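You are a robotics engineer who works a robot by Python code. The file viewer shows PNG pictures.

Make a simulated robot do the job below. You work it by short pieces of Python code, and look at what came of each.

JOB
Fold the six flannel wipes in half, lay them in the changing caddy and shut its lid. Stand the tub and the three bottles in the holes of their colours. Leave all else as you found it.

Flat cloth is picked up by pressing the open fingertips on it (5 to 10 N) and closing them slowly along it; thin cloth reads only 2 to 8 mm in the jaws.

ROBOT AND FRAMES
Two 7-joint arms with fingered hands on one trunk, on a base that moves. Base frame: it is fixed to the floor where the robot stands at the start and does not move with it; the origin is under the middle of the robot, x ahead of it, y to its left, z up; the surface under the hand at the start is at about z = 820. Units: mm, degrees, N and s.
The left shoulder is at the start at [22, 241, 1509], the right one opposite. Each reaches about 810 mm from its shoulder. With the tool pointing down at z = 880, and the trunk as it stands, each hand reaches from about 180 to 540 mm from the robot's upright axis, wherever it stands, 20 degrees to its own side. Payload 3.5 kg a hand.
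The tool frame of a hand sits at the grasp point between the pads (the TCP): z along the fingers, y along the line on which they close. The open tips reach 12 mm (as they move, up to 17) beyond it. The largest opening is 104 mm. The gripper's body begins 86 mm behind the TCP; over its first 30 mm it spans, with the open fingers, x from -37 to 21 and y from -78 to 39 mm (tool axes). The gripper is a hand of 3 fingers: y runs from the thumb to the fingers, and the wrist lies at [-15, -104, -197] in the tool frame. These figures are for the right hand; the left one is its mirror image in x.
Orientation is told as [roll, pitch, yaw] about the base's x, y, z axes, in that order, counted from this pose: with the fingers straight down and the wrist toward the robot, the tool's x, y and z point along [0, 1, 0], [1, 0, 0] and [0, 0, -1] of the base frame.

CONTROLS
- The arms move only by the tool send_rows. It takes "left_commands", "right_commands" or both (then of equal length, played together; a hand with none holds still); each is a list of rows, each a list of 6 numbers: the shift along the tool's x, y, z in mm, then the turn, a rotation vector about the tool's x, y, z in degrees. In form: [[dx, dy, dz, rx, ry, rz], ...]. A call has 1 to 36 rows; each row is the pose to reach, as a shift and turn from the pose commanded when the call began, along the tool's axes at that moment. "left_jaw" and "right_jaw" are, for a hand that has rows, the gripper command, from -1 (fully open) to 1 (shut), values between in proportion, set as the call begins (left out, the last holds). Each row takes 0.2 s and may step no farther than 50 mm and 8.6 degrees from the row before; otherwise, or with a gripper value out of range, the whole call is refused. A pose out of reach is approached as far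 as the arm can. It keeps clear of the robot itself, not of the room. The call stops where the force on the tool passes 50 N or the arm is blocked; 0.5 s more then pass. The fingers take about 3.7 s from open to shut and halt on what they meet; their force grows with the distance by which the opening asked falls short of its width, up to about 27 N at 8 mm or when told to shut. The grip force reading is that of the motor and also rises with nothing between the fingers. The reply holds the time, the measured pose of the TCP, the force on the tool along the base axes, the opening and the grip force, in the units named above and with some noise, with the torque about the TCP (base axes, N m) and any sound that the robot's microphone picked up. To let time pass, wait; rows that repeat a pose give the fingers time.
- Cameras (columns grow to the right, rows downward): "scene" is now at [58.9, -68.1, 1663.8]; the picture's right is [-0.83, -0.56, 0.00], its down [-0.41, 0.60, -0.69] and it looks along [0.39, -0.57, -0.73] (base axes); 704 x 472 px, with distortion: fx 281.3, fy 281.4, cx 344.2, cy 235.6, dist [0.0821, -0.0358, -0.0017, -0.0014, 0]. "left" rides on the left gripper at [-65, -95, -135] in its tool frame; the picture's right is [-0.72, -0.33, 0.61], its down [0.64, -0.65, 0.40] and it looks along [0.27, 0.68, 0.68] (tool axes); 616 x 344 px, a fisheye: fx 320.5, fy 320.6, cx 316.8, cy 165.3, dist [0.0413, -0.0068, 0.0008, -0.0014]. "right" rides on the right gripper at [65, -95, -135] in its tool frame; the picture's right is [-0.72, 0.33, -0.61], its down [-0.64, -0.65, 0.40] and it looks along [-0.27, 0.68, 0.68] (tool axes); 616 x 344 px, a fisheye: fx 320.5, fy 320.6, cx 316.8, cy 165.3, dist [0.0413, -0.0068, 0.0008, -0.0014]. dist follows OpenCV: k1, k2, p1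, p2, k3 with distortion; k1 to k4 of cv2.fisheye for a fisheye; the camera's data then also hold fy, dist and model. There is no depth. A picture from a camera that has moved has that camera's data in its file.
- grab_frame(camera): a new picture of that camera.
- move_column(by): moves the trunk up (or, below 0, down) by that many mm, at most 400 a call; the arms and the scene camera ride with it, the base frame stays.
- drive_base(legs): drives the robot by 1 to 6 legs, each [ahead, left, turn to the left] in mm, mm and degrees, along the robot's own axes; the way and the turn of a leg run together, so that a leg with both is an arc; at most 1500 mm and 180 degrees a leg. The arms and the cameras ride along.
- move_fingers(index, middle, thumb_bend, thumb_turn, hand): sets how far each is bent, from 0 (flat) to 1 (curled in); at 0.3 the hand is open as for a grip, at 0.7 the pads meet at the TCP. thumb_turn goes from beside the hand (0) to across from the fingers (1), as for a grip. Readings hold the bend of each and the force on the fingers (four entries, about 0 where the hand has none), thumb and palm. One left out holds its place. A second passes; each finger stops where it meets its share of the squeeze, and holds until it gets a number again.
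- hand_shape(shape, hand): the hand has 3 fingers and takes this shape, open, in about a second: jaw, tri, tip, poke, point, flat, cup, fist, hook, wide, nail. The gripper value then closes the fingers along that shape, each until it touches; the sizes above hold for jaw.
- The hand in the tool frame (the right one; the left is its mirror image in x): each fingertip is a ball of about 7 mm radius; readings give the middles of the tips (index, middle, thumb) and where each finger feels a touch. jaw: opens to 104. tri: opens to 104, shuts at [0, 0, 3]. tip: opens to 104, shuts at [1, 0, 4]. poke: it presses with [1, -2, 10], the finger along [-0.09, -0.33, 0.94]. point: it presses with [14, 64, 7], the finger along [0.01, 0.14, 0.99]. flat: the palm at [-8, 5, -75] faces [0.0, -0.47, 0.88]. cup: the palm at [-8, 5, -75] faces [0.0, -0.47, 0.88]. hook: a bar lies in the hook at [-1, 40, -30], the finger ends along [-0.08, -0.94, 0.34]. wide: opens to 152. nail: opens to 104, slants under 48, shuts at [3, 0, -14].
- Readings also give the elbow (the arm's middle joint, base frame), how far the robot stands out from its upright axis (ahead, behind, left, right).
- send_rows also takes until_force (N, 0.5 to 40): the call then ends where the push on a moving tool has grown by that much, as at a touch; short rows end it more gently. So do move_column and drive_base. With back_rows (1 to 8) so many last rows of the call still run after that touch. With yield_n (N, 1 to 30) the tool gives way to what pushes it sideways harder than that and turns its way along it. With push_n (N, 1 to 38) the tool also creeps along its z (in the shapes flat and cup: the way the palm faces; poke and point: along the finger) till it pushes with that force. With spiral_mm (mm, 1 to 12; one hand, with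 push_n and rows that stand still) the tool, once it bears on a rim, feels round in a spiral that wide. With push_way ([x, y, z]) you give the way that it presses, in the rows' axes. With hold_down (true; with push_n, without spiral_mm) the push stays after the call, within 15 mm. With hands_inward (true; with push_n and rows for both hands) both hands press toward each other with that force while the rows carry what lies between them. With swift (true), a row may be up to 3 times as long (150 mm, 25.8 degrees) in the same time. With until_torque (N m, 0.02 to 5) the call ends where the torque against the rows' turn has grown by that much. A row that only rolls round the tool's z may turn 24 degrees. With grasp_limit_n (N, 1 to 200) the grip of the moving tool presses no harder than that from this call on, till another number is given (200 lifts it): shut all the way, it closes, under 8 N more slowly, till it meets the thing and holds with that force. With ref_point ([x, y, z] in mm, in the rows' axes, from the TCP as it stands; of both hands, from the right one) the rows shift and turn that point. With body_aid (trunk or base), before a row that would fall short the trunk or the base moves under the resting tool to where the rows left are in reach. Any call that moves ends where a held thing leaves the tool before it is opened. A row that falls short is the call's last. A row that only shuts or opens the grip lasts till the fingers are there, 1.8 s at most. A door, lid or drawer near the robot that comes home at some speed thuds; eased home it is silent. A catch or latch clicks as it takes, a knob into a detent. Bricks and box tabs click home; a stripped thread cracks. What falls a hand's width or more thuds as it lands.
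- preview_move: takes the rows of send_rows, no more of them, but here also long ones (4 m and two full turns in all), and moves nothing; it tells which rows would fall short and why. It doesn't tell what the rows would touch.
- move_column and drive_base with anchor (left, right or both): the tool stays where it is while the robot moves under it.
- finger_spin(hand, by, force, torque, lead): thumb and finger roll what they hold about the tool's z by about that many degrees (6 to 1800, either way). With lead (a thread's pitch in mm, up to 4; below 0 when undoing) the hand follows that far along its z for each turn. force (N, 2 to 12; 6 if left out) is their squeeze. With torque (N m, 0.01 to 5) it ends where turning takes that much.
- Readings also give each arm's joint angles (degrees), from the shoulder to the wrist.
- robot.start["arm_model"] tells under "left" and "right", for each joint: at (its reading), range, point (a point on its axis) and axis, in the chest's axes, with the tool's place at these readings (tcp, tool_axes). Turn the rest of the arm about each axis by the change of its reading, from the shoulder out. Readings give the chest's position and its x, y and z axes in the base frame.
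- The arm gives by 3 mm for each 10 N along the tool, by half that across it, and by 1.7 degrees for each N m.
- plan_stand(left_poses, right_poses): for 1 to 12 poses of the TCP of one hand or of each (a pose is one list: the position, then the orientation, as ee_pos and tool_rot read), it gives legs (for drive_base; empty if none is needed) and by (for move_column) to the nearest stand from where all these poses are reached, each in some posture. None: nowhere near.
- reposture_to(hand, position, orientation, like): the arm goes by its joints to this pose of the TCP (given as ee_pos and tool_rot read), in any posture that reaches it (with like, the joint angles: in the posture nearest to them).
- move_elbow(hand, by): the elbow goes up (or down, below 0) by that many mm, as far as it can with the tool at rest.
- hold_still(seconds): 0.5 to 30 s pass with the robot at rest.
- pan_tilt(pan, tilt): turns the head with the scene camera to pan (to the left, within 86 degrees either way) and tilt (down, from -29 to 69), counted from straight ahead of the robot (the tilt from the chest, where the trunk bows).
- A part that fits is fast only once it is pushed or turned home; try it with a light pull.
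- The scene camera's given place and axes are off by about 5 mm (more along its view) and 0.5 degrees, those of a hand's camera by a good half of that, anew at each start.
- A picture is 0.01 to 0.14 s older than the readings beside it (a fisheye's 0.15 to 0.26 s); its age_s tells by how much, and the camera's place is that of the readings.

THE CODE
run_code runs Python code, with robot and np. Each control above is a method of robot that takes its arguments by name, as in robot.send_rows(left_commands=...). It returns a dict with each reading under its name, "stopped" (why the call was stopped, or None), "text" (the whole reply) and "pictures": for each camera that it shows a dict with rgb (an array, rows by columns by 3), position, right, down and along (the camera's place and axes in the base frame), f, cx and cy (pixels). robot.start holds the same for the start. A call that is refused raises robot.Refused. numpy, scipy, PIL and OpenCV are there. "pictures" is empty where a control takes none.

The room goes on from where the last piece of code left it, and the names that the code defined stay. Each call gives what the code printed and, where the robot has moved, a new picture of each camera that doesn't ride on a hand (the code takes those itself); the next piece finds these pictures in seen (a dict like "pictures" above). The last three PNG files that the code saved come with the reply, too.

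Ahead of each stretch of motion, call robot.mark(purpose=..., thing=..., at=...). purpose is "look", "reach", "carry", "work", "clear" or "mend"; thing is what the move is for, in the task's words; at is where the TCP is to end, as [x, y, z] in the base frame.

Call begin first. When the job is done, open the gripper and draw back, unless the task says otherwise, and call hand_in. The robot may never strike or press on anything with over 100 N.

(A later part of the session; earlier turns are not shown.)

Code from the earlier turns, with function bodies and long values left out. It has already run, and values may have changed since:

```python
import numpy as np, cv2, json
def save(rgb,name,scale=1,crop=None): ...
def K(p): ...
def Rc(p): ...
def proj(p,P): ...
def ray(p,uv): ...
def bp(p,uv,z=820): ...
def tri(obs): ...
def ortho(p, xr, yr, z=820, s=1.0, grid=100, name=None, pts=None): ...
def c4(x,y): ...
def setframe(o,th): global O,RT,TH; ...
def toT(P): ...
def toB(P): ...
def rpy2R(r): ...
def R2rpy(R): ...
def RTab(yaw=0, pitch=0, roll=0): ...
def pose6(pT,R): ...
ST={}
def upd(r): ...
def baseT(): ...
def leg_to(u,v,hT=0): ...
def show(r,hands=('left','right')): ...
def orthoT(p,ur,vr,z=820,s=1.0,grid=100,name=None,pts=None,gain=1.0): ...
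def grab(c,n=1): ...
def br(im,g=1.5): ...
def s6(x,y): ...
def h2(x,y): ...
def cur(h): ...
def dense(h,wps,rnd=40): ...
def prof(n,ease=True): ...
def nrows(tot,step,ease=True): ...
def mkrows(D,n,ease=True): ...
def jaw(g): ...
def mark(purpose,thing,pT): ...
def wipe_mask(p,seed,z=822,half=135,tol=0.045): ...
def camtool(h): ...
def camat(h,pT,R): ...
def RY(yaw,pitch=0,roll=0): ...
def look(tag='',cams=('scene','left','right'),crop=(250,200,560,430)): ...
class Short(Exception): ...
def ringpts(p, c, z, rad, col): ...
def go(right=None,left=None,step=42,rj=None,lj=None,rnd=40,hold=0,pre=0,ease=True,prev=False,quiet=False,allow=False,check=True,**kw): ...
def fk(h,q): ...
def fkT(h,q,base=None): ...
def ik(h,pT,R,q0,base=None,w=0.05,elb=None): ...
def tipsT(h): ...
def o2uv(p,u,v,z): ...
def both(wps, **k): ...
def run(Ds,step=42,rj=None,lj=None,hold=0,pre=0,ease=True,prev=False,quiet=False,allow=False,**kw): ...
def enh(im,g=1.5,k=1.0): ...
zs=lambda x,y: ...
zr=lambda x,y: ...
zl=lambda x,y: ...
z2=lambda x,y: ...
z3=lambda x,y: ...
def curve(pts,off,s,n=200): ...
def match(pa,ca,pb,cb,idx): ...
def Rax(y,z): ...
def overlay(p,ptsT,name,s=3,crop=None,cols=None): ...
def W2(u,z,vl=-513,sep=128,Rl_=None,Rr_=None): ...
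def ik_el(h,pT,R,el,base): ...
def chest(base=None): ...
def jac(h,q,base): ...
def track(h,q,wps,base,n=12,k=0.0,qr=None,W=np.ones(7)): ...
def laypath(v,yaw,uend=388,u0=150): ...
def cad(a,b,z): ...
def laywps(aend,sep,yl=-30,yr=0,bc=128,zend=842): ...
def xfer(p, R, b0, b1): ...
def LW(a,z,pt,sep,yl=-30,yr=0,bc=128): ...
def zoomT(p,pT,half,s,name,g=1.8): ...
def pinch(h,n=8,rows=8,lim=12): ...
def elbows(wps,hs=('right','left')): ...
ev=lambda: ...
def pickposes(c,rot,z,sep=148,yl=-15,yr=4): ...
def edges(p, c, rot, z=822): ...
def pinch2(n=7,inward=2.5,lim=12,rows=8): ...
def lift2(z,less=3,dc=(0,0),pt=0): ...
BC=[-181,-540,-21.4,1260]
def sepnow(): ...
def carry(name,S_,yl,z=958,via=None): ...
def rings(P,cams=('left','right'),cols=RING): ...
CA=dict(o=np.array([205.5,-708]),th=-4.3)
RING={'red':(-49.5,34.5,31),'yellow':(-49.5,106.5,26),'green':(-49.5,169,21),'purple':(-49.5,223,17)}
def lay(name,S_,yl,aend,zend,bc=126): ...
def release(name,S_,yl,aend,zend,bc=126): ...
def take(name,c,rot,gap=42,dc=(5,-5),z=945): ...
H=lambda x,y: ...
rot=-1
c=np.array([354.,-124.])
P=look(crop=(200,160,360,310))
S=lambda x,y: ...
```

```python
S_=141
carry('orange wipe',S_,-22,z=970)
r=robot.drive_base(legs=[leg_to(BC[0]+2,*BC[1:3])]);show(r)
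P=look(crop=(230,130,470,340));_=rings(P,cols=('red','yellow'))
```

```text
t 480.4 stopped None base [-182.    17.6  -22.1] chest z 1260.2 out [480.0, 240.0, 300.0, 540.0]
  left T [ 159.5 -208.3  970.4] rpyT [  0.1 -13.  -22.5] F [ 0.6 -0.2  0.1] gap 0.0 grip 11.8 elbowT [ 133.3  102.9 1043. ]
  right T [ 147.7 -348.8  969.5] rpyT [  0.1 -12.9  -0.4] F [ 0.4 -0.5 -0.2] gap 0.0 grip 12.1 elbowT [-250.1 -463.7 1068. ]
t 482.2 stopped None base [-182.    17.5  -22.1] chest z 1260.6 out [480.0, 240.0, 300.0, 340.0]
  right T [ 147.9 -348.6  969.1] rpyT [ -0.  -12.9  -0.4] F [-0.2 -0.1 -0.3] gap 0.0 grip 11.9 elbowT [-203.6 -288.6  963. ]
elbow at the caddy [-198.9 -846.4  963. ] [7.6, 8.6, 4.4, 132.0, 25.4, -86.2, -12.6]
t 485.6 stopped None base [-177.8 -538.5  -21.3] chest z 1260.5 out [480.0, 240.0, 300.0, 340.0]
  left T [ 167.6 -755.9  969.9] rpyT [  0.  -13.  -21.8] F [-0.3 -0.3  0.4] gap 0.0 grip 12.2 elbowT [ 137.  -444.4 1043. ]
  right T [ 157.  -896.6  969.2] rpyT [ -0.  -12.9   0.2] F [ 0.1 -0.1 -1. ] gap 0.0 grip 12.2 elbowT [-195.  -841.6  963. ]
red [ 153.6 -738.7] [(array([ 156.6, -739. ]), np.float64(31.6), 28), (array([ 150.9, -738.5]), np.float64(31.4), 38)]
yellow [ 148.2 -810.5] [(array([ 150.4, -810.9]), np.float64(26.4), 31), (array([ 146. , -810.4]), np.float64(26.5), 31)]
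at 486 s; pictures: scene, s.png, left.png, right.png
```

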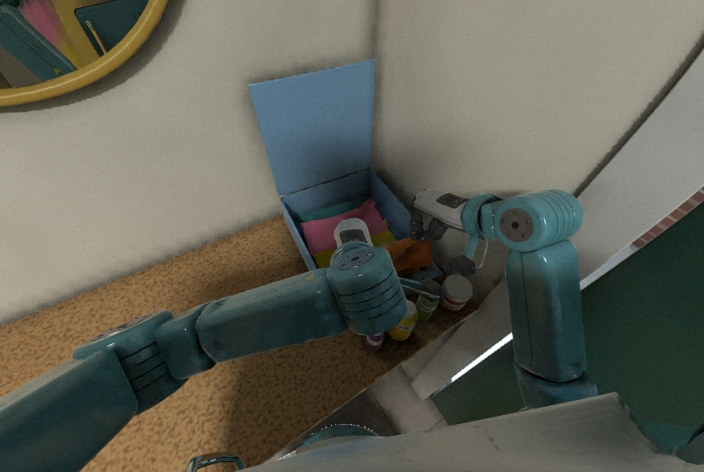

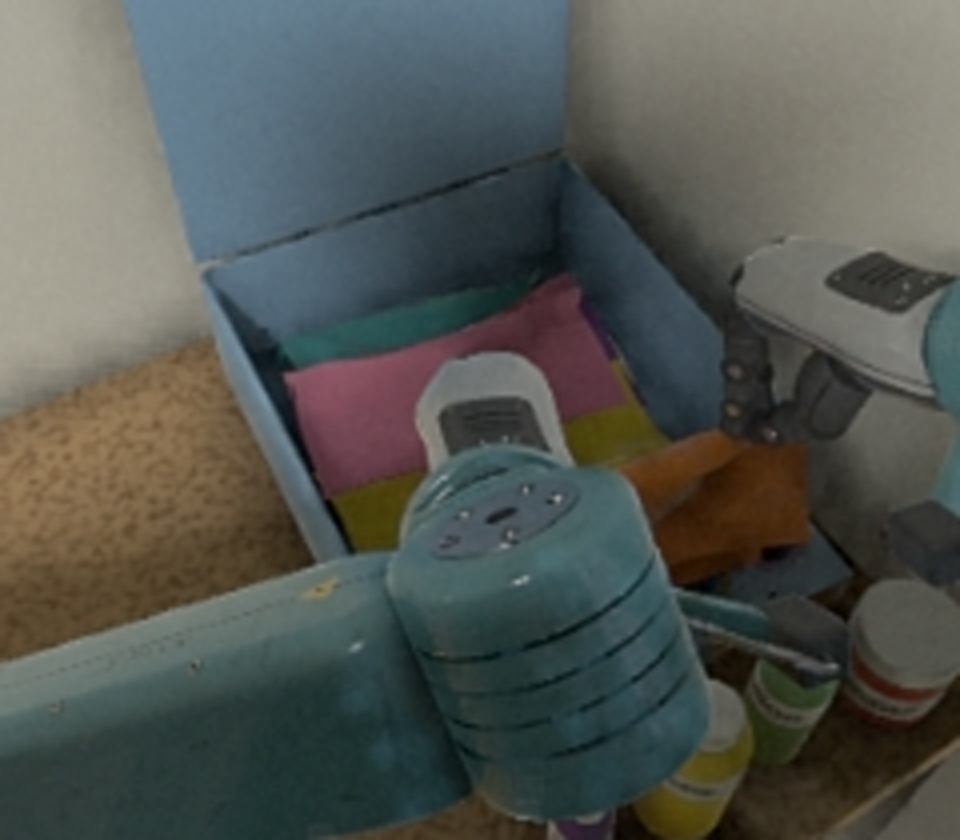

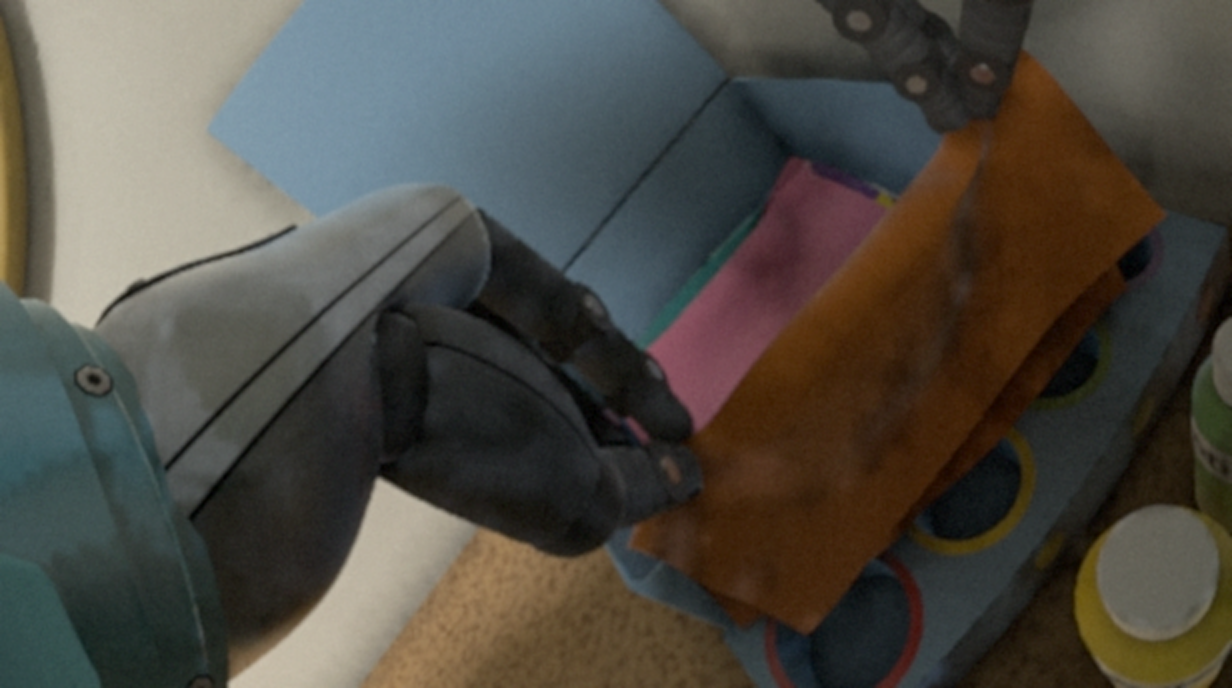

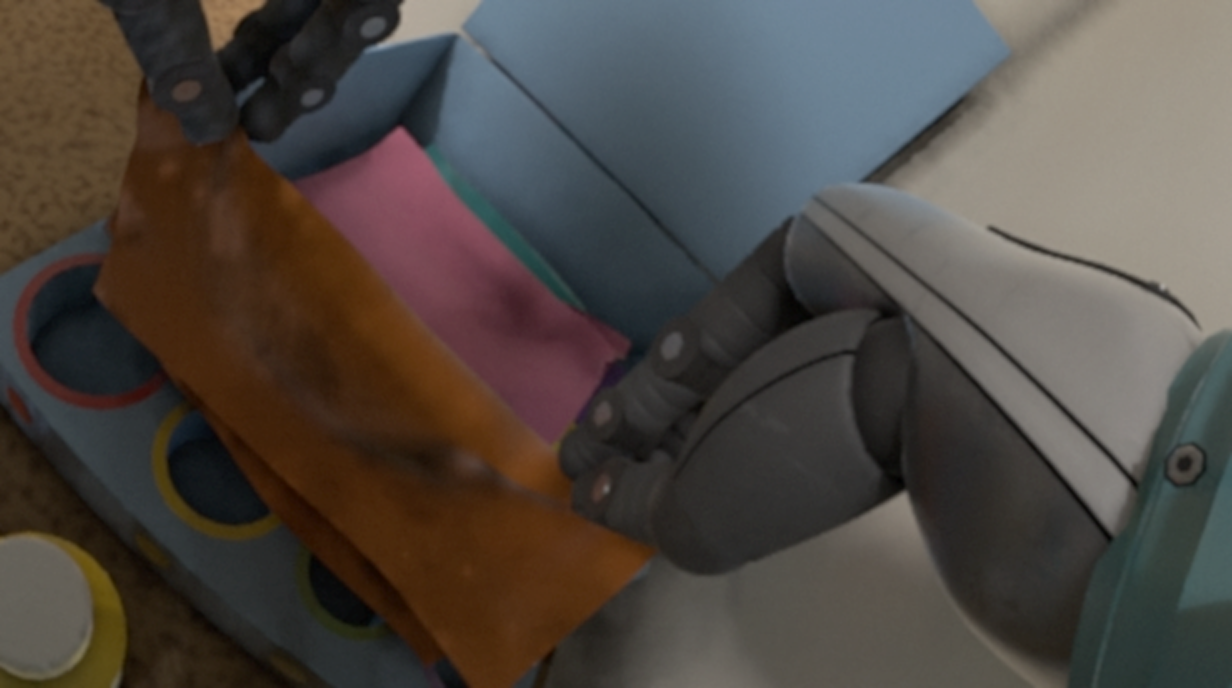

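```python
mark('carry','orange wipe',cad(143,197,879))
bc=127
both([LW(-5,950,-10,S_,-22,0,bc),LW(48,924,-8,S_,-22,0,bc),LW(86,906,-8,S_,-22,0,bc),LW(120,894,-8,S_,-22,0,bc),LW(143,879,-8,S_,-22,0,bc)],step=22)
P=look(crop=(230,130,470,340))
```

```text
t 489.6 stopped None base [-177.8 -538.8  -21.3] chest z 1261.1 out [650.0, 240.0, 300.0, 360.0]
  left T [ 343.1 -773.9  879.6] rpyT [ -0.1  -8.1 -22. ] F [-0.5  0.3  0.8] gap 0.0 grip 12.2 elbowT [ 165.2 -437.6 1066. ]
  right T [ 333.4 -914.5  879.4] rpyT [-0.1 -8.1  0. ] F [-0.  -0.3 -0.1] gap 0.0 grip 11.6 elbowT [ -72.2 -895.1 1019. ]
at 490 s; pictures: scene, s.png, left.png, right.png
```

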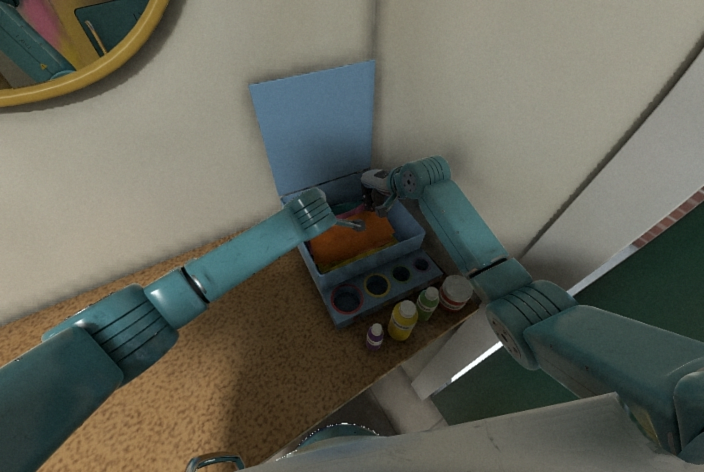

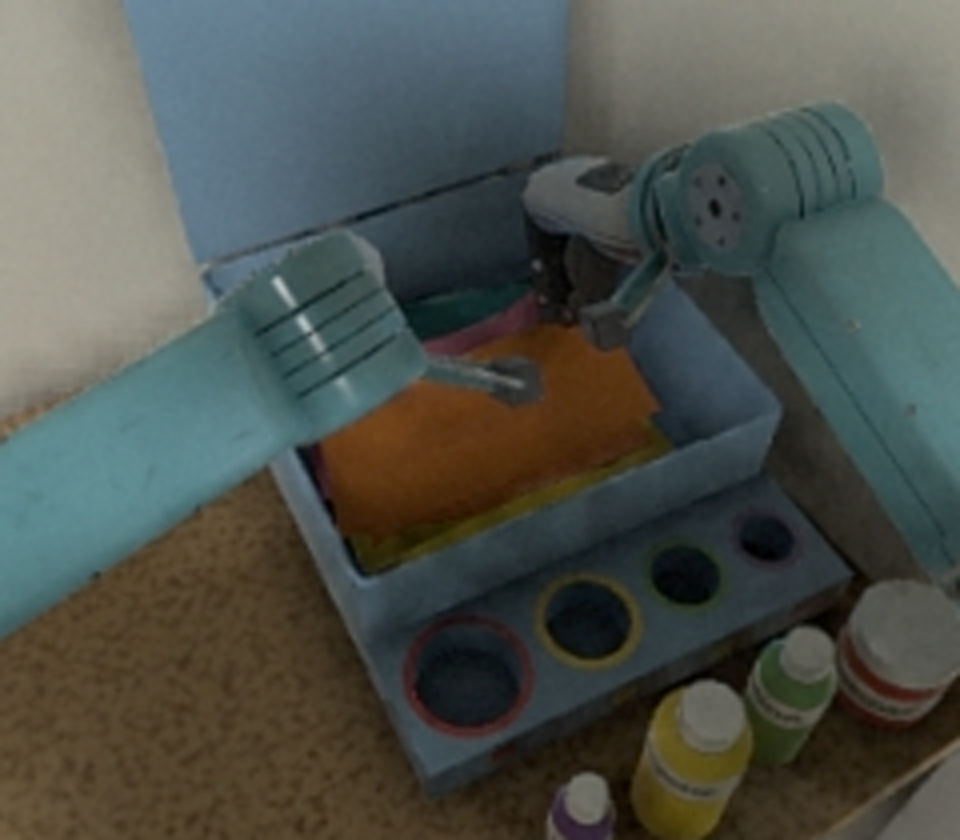

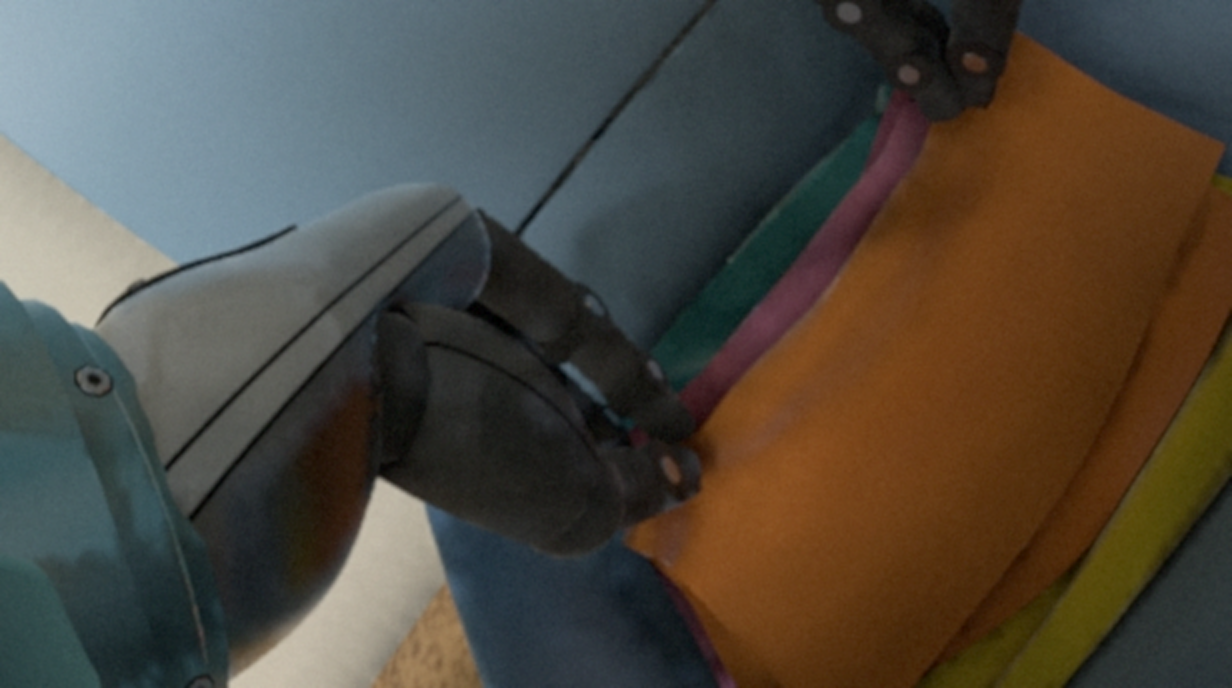

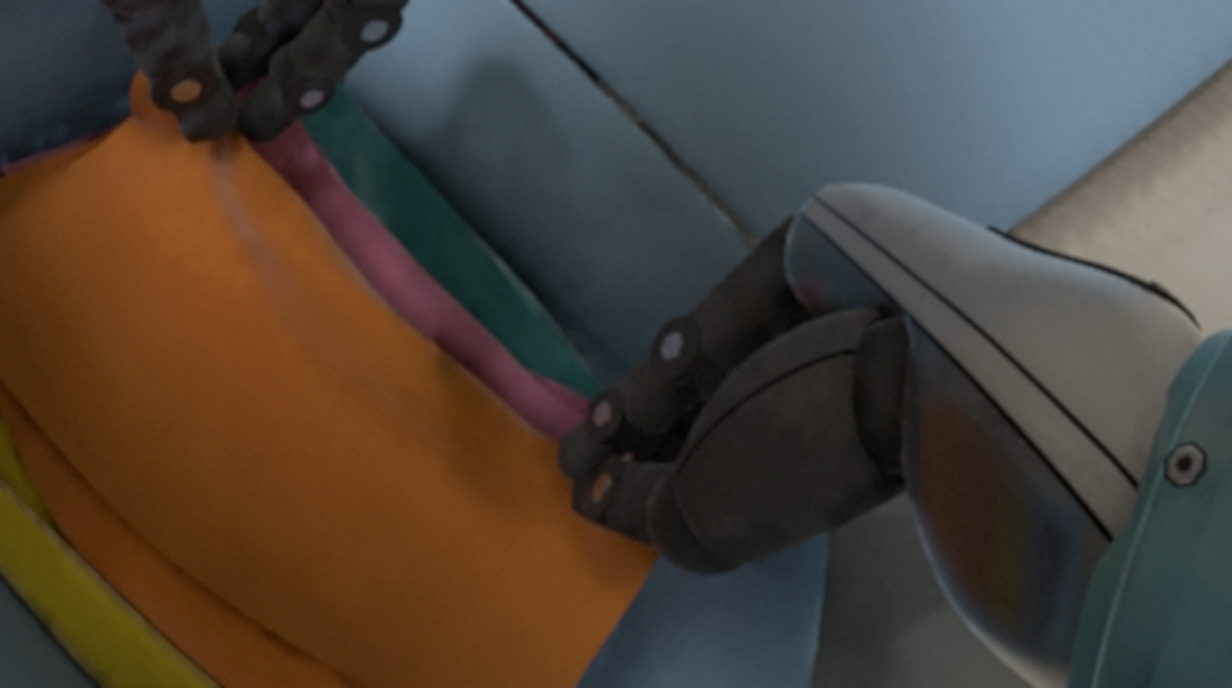

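```python
mark('clear','orange wipe',cad(140,185,975))
both([LW(146,910,-8,S_+3,-22,0,bc),LW(140,975,-8,148,-20,1,bc=108)],step=26,pre=4,lj=jaw(34),rj=jaw(34))
P={c:grab(c,4) for c in('scene','left','right')}
for c in P: orthoT(P[c],(190,440),(-990,-700),864,3.5,50,name=c+'_o.png',gain=1.7)
```

```text
t 492.7 stopped None base [-177.8 -538.8  -21.3] chest z 1260.6 out [660.0, 240.0, 310.0, 360.0]
  left T [ 342.7 -752.3  974.9] rpyT [  0.3  -7.8 -20.2] F [-0.5 -0.6  0.5] gap 32.8 grip 0.1 elbowT [ 192.3 -423.8 1091. ]
  right T [ 331.3 -900.1  974.9] rpyT [-0.1 -8.   0.8] F [-0.  -0.6 -0.2] gap 35.1 grip 0.0 elbowT [ -52.1 -905.6 1037. ]
at 493 s; pictures: scene, scene_o.png, left_o.png, right_o.png
```

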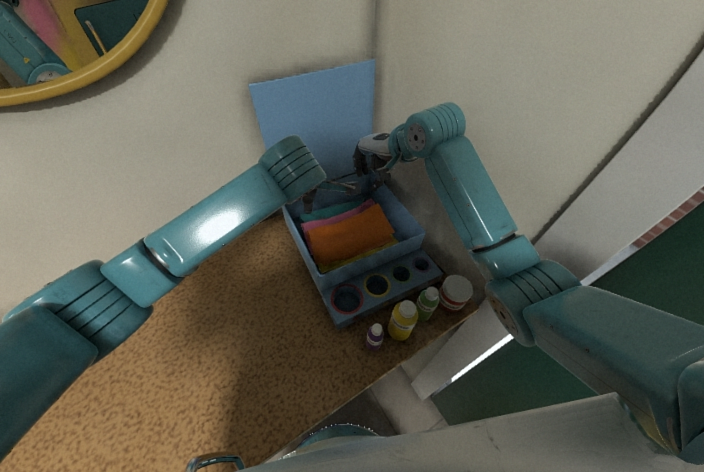

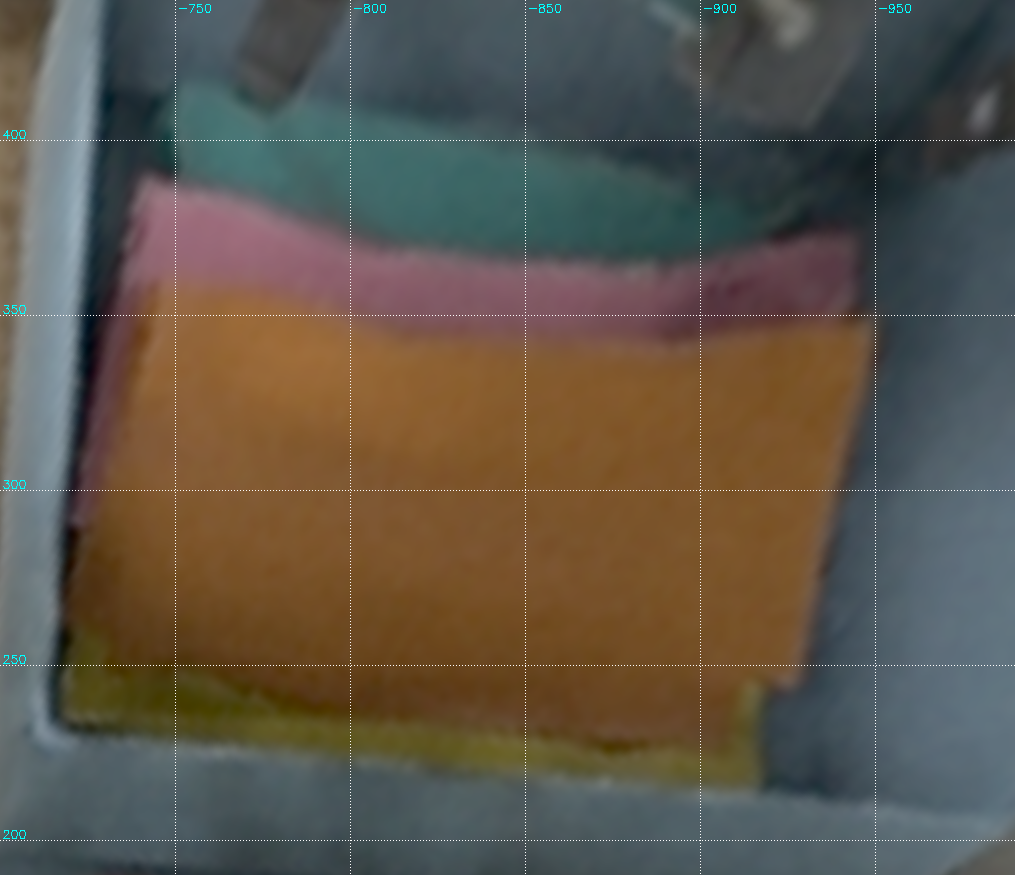

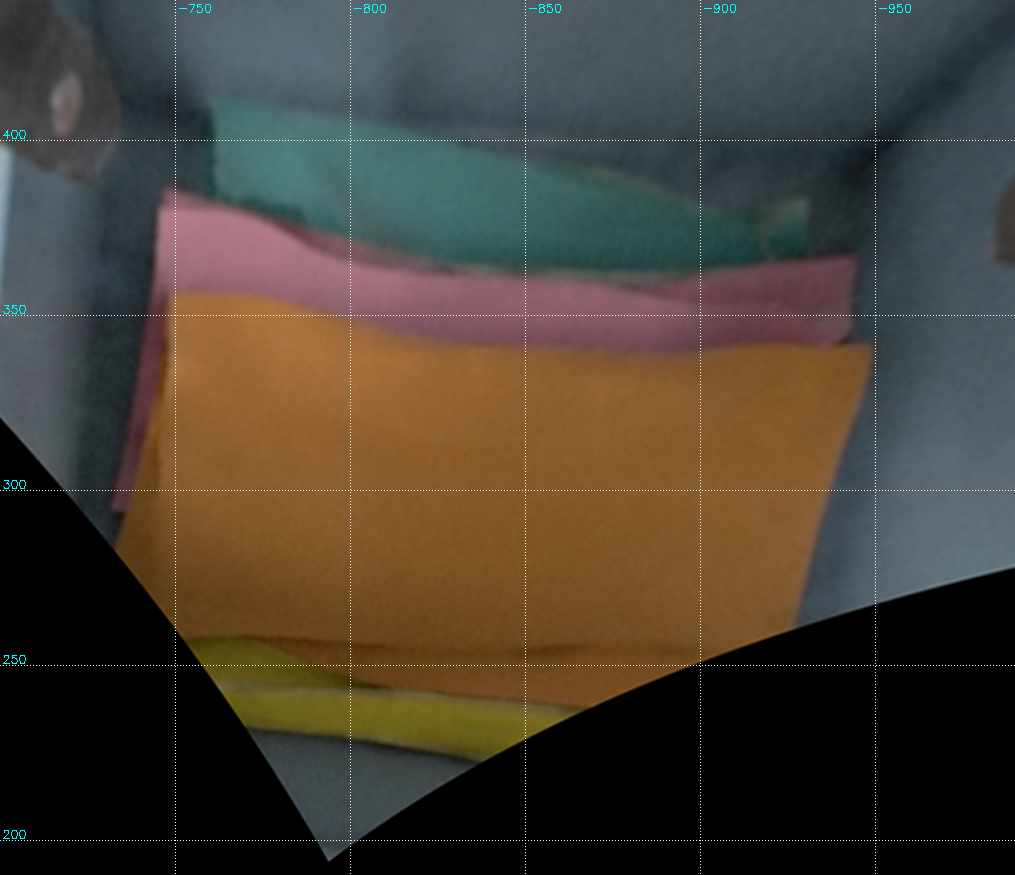

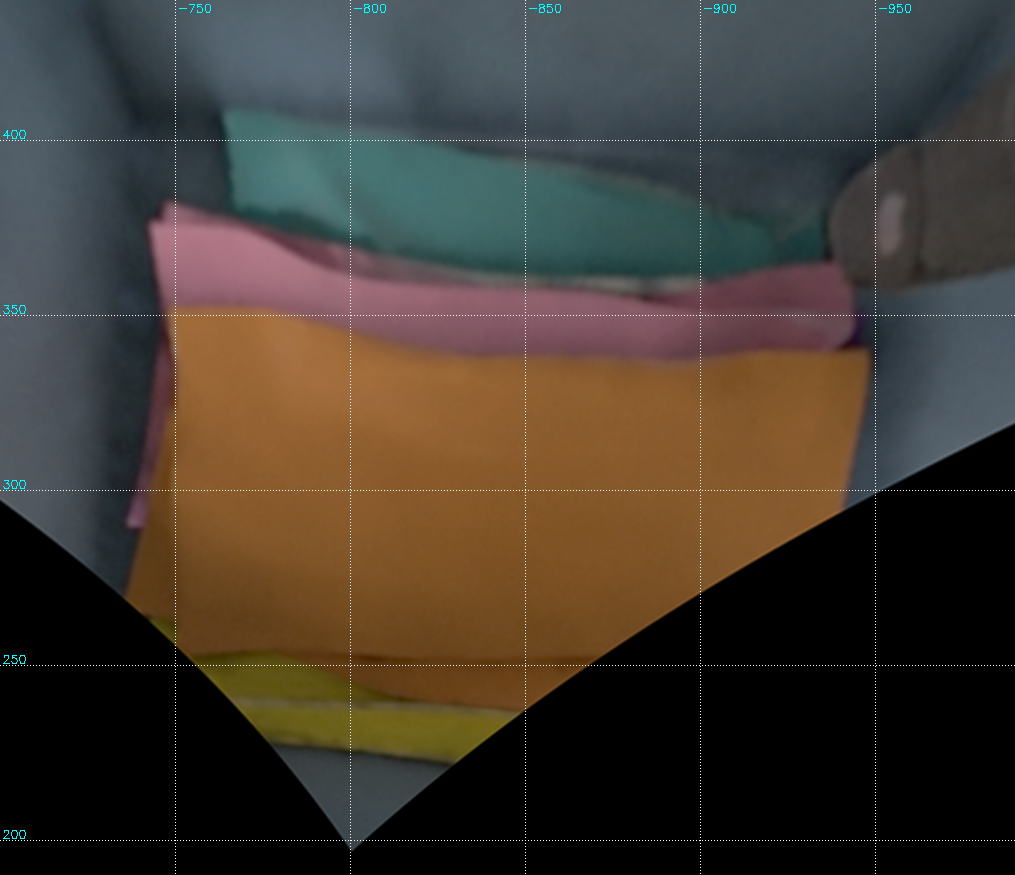

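```python
import inspect,time
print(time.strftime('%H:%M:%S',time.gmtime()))
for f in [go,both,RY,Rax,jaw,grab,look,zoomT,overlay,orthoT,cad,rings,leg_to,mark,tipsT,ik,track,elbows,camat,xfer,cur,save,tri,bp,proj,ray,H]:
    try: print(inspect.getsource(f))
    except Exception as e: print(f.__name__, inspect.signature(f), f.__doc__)
show() if 'show' in globals() else None
```

```text
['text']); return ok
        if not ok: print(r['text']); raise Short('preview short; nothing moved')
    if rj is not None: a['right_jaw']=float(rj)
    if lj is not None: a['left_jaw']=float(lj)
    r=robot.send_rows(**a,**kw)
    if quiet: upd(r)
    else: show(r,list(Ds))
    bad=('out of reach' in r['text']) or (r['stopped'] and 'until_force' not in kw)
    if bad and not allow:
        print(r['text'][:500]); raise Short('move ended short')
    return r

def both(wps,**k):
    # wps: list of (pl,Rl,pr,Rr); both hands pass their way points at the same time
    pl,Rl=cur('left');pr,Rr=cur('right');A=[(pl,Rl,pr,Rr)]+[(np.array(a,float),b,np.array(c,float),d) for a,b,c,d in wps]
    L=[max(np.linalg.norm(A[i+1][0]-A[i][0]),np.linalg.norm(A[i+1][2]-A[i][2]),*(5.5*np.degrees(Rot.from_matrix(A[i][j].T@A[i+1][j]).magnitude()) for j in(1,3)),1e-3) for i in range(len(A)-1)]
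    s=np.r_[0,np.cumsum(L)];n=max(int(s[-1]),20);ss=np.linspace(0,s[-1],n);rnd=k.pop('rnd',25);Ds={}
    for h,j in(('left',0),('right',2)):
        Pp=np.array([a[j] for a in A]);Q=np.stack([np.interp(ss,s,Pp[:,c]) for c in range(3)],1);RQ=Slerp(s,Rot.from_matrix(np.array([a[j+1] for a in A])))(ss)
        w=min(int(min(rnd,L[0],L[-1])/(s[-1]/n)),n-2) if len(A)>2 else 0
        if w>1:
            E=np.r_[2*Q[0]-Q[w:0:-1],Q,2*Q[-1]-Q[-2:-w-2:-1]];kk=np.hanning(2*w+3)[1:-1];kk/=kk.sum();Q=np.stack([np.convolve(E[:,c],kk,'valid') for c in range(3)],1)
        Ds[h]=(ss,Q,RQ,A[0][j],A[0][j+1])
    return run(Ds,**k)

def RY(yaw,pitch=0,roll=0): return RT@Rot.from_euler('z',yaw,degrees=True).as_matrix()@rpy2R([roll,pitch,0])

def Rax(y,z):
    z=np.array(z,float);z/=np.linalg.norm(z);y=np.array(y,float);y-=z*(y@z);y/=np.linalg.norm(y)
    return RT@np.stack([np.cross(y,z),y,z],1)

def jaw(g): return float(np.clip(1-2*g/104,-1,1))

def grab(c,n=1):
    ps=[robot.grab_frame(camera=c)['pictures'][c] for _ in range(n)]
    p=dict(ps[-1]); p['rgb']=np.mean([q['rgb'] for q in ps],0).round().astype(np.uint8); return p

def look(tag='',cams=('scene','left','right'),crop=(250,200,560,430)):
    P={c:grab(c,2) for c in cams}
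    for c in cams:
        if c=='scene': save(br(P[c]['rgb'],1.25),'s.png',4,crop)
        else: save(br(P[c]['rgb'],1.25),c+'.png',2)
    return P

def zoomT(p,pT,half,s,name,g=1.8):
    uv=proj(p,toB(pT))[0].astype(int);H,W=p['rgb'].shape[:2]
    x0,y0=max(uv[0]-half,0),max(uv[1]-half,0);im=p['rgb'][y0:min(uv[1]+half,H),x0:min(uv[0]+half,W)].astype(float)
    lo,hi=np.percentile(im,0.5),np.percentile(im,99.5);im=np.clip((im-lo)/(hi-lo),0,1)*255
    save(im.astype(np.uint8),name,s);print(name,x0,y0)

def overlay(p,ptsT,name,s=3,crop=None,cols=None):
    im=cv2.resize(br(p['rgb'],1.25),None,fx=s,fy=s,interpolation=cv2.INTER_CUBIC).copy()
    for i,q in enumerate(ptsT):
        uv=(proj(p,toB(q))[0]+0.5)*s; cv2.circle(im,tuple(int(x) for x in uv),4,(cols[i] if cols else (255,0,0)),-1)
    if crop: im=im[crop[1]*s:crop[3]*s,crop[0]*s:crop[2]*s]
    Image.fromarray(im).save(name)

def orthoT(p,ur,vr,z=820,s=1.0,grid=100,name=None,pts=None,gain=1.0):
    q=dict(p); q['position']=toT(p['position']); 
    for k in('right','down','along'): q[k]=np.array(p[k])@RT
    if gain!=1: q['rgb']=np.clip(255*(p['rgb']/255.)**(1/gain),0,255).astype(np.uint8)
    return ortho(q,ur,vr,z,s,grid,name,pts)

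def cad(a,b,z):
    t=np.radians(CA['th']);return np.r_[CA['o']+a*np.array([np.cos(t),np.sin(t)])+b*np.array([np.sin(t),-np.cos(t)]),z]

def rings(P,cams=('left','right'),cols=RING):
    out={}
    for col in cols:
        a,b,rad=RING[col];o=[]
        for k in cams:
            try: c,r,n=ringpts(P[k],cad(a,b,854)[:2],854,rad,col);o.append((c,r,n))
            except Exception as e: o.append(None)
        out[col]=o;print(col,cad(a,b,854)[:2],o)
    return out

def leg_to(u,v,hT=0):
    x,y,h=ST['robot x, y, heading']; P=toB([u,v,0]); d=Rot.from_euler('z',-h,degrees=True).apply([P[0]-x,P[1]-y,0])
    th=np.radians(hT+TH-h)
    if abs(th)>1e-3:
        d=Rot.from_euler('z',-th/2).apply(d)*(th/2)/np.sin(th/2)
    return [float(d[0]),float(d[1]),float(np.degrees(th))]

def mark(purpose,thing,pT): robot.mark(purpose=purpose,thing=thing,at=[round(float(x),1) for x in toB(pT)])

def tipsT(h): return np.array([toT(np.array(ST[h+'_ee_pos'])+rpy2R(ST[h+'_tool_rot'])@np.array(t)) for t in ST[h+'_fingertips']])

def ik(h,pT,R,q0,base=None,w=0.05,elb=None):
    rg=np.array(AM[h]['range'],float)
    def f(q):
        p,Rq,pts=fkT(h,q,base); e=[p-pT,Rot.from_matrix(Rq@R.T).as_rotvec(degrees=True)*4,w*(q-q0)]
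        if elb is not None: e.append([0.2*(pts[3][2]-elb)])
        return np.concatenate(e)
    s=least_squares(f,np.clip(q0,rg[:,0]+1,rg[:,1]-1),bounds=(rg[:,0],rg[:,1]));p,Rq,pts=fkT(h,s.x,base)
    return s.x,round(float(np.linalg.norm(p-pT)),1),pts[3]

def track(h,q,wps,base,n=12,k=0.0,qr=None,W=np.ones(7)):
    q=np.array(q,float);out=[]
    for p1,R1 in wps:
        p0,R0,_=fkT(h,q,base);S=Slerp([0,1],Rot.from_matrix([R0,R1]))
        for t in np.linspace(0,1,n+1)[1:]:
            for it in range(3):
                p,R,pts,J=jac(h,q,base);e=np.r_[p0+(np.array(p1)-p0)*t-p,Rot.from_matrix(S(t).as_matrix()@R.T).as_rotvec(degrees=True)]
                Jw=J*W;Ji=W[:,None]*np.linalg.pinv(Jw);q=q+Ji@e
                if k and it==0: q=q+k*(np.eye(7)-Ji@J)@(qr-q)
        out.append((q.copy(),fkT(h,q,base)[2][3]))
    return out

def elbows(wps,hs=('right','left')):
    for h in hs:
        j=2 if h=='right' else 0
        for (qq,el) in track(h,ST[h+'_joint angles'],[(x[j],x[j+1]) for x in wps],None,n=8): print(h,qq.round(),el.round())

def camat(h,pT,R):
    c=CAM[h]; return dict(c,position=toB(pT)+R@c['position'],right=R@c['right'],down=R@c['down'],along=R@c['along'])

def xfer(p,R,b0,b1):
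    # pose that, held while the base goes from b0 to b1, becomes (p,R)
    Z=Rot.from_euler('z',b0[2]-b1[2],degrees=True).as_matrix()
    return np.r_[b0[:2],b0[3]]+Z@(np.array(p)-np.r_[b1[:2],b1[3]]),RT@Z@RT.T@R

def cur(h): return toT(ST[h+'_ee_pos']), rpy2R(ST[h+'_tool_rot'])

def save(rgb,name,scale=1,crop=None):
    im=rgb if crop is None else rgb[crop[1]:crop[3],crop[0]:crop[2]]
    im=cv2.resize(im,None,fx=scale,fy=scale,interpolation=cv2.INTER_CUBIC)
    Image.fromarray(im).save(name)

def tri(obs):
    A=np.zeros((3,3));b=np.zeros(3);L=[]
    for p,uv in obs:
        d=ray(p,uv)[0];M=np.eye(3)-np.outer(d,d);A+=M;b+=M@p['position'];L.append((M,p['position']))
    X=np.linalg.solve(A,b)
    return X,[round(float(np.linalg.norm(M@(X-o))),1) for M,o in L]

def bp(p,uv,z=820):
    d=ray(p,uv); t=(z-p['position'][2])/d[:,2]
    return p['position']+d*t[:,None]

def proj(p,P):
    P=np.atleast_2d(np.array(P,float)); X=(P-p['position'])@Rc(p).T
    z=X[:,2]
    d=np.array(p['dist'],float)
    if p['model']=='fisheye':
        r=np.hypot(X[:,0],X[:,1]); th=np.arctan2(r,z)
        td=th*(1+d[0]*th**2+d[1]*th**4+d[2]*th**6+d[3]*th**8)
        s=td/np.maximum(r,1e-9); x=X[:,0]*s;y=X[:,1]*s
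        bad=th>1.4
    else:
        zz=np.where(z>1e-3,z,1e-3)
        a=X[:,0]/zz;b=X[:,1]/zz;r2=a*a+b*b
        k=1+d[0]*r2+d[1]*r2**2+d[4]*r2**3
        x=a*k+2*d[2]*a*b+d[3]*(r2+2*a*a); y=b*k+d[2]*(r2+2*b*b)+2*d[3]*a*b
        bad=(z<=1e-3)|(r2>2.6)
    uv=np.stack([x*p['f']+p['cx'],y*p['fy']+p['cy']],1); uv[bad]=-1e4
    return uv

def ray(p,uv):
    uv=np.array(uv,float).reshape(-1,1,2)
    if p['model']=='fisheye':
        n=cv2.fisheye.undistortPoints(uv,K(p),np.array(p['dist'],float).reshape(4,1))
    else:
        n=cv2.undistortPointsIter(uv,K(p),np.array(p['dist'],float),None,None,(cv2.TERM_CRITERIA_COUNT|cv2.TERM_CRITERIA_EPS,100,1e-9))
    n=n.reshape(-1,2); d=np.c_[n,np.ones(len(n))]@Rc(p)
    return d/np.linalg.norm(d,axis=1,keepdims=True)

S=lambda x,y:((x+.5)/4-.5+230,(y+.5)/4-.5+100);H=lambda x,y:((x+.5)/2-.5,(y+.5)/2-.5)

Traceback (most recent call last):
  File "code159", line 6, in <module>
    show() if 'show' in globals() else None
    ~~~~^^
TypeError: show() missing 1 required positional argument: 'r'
at 493 s; pictures: none, as the robot has not moved
```

```python
P=look(crop=(150,60,650,440))
print(CA,RING)
```

```text
{'o': array([ 205.5, -708. ]), 'th': -4.3} {'red': (-49.5, 34.5, 31), 'yellow': (-49.5, 106.5, 26), 'green': (-49.5, 169, 21), 'purple': (-49.5, 223, 17)}
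at 493 s; pictures: s.png, left.png, right.png
```

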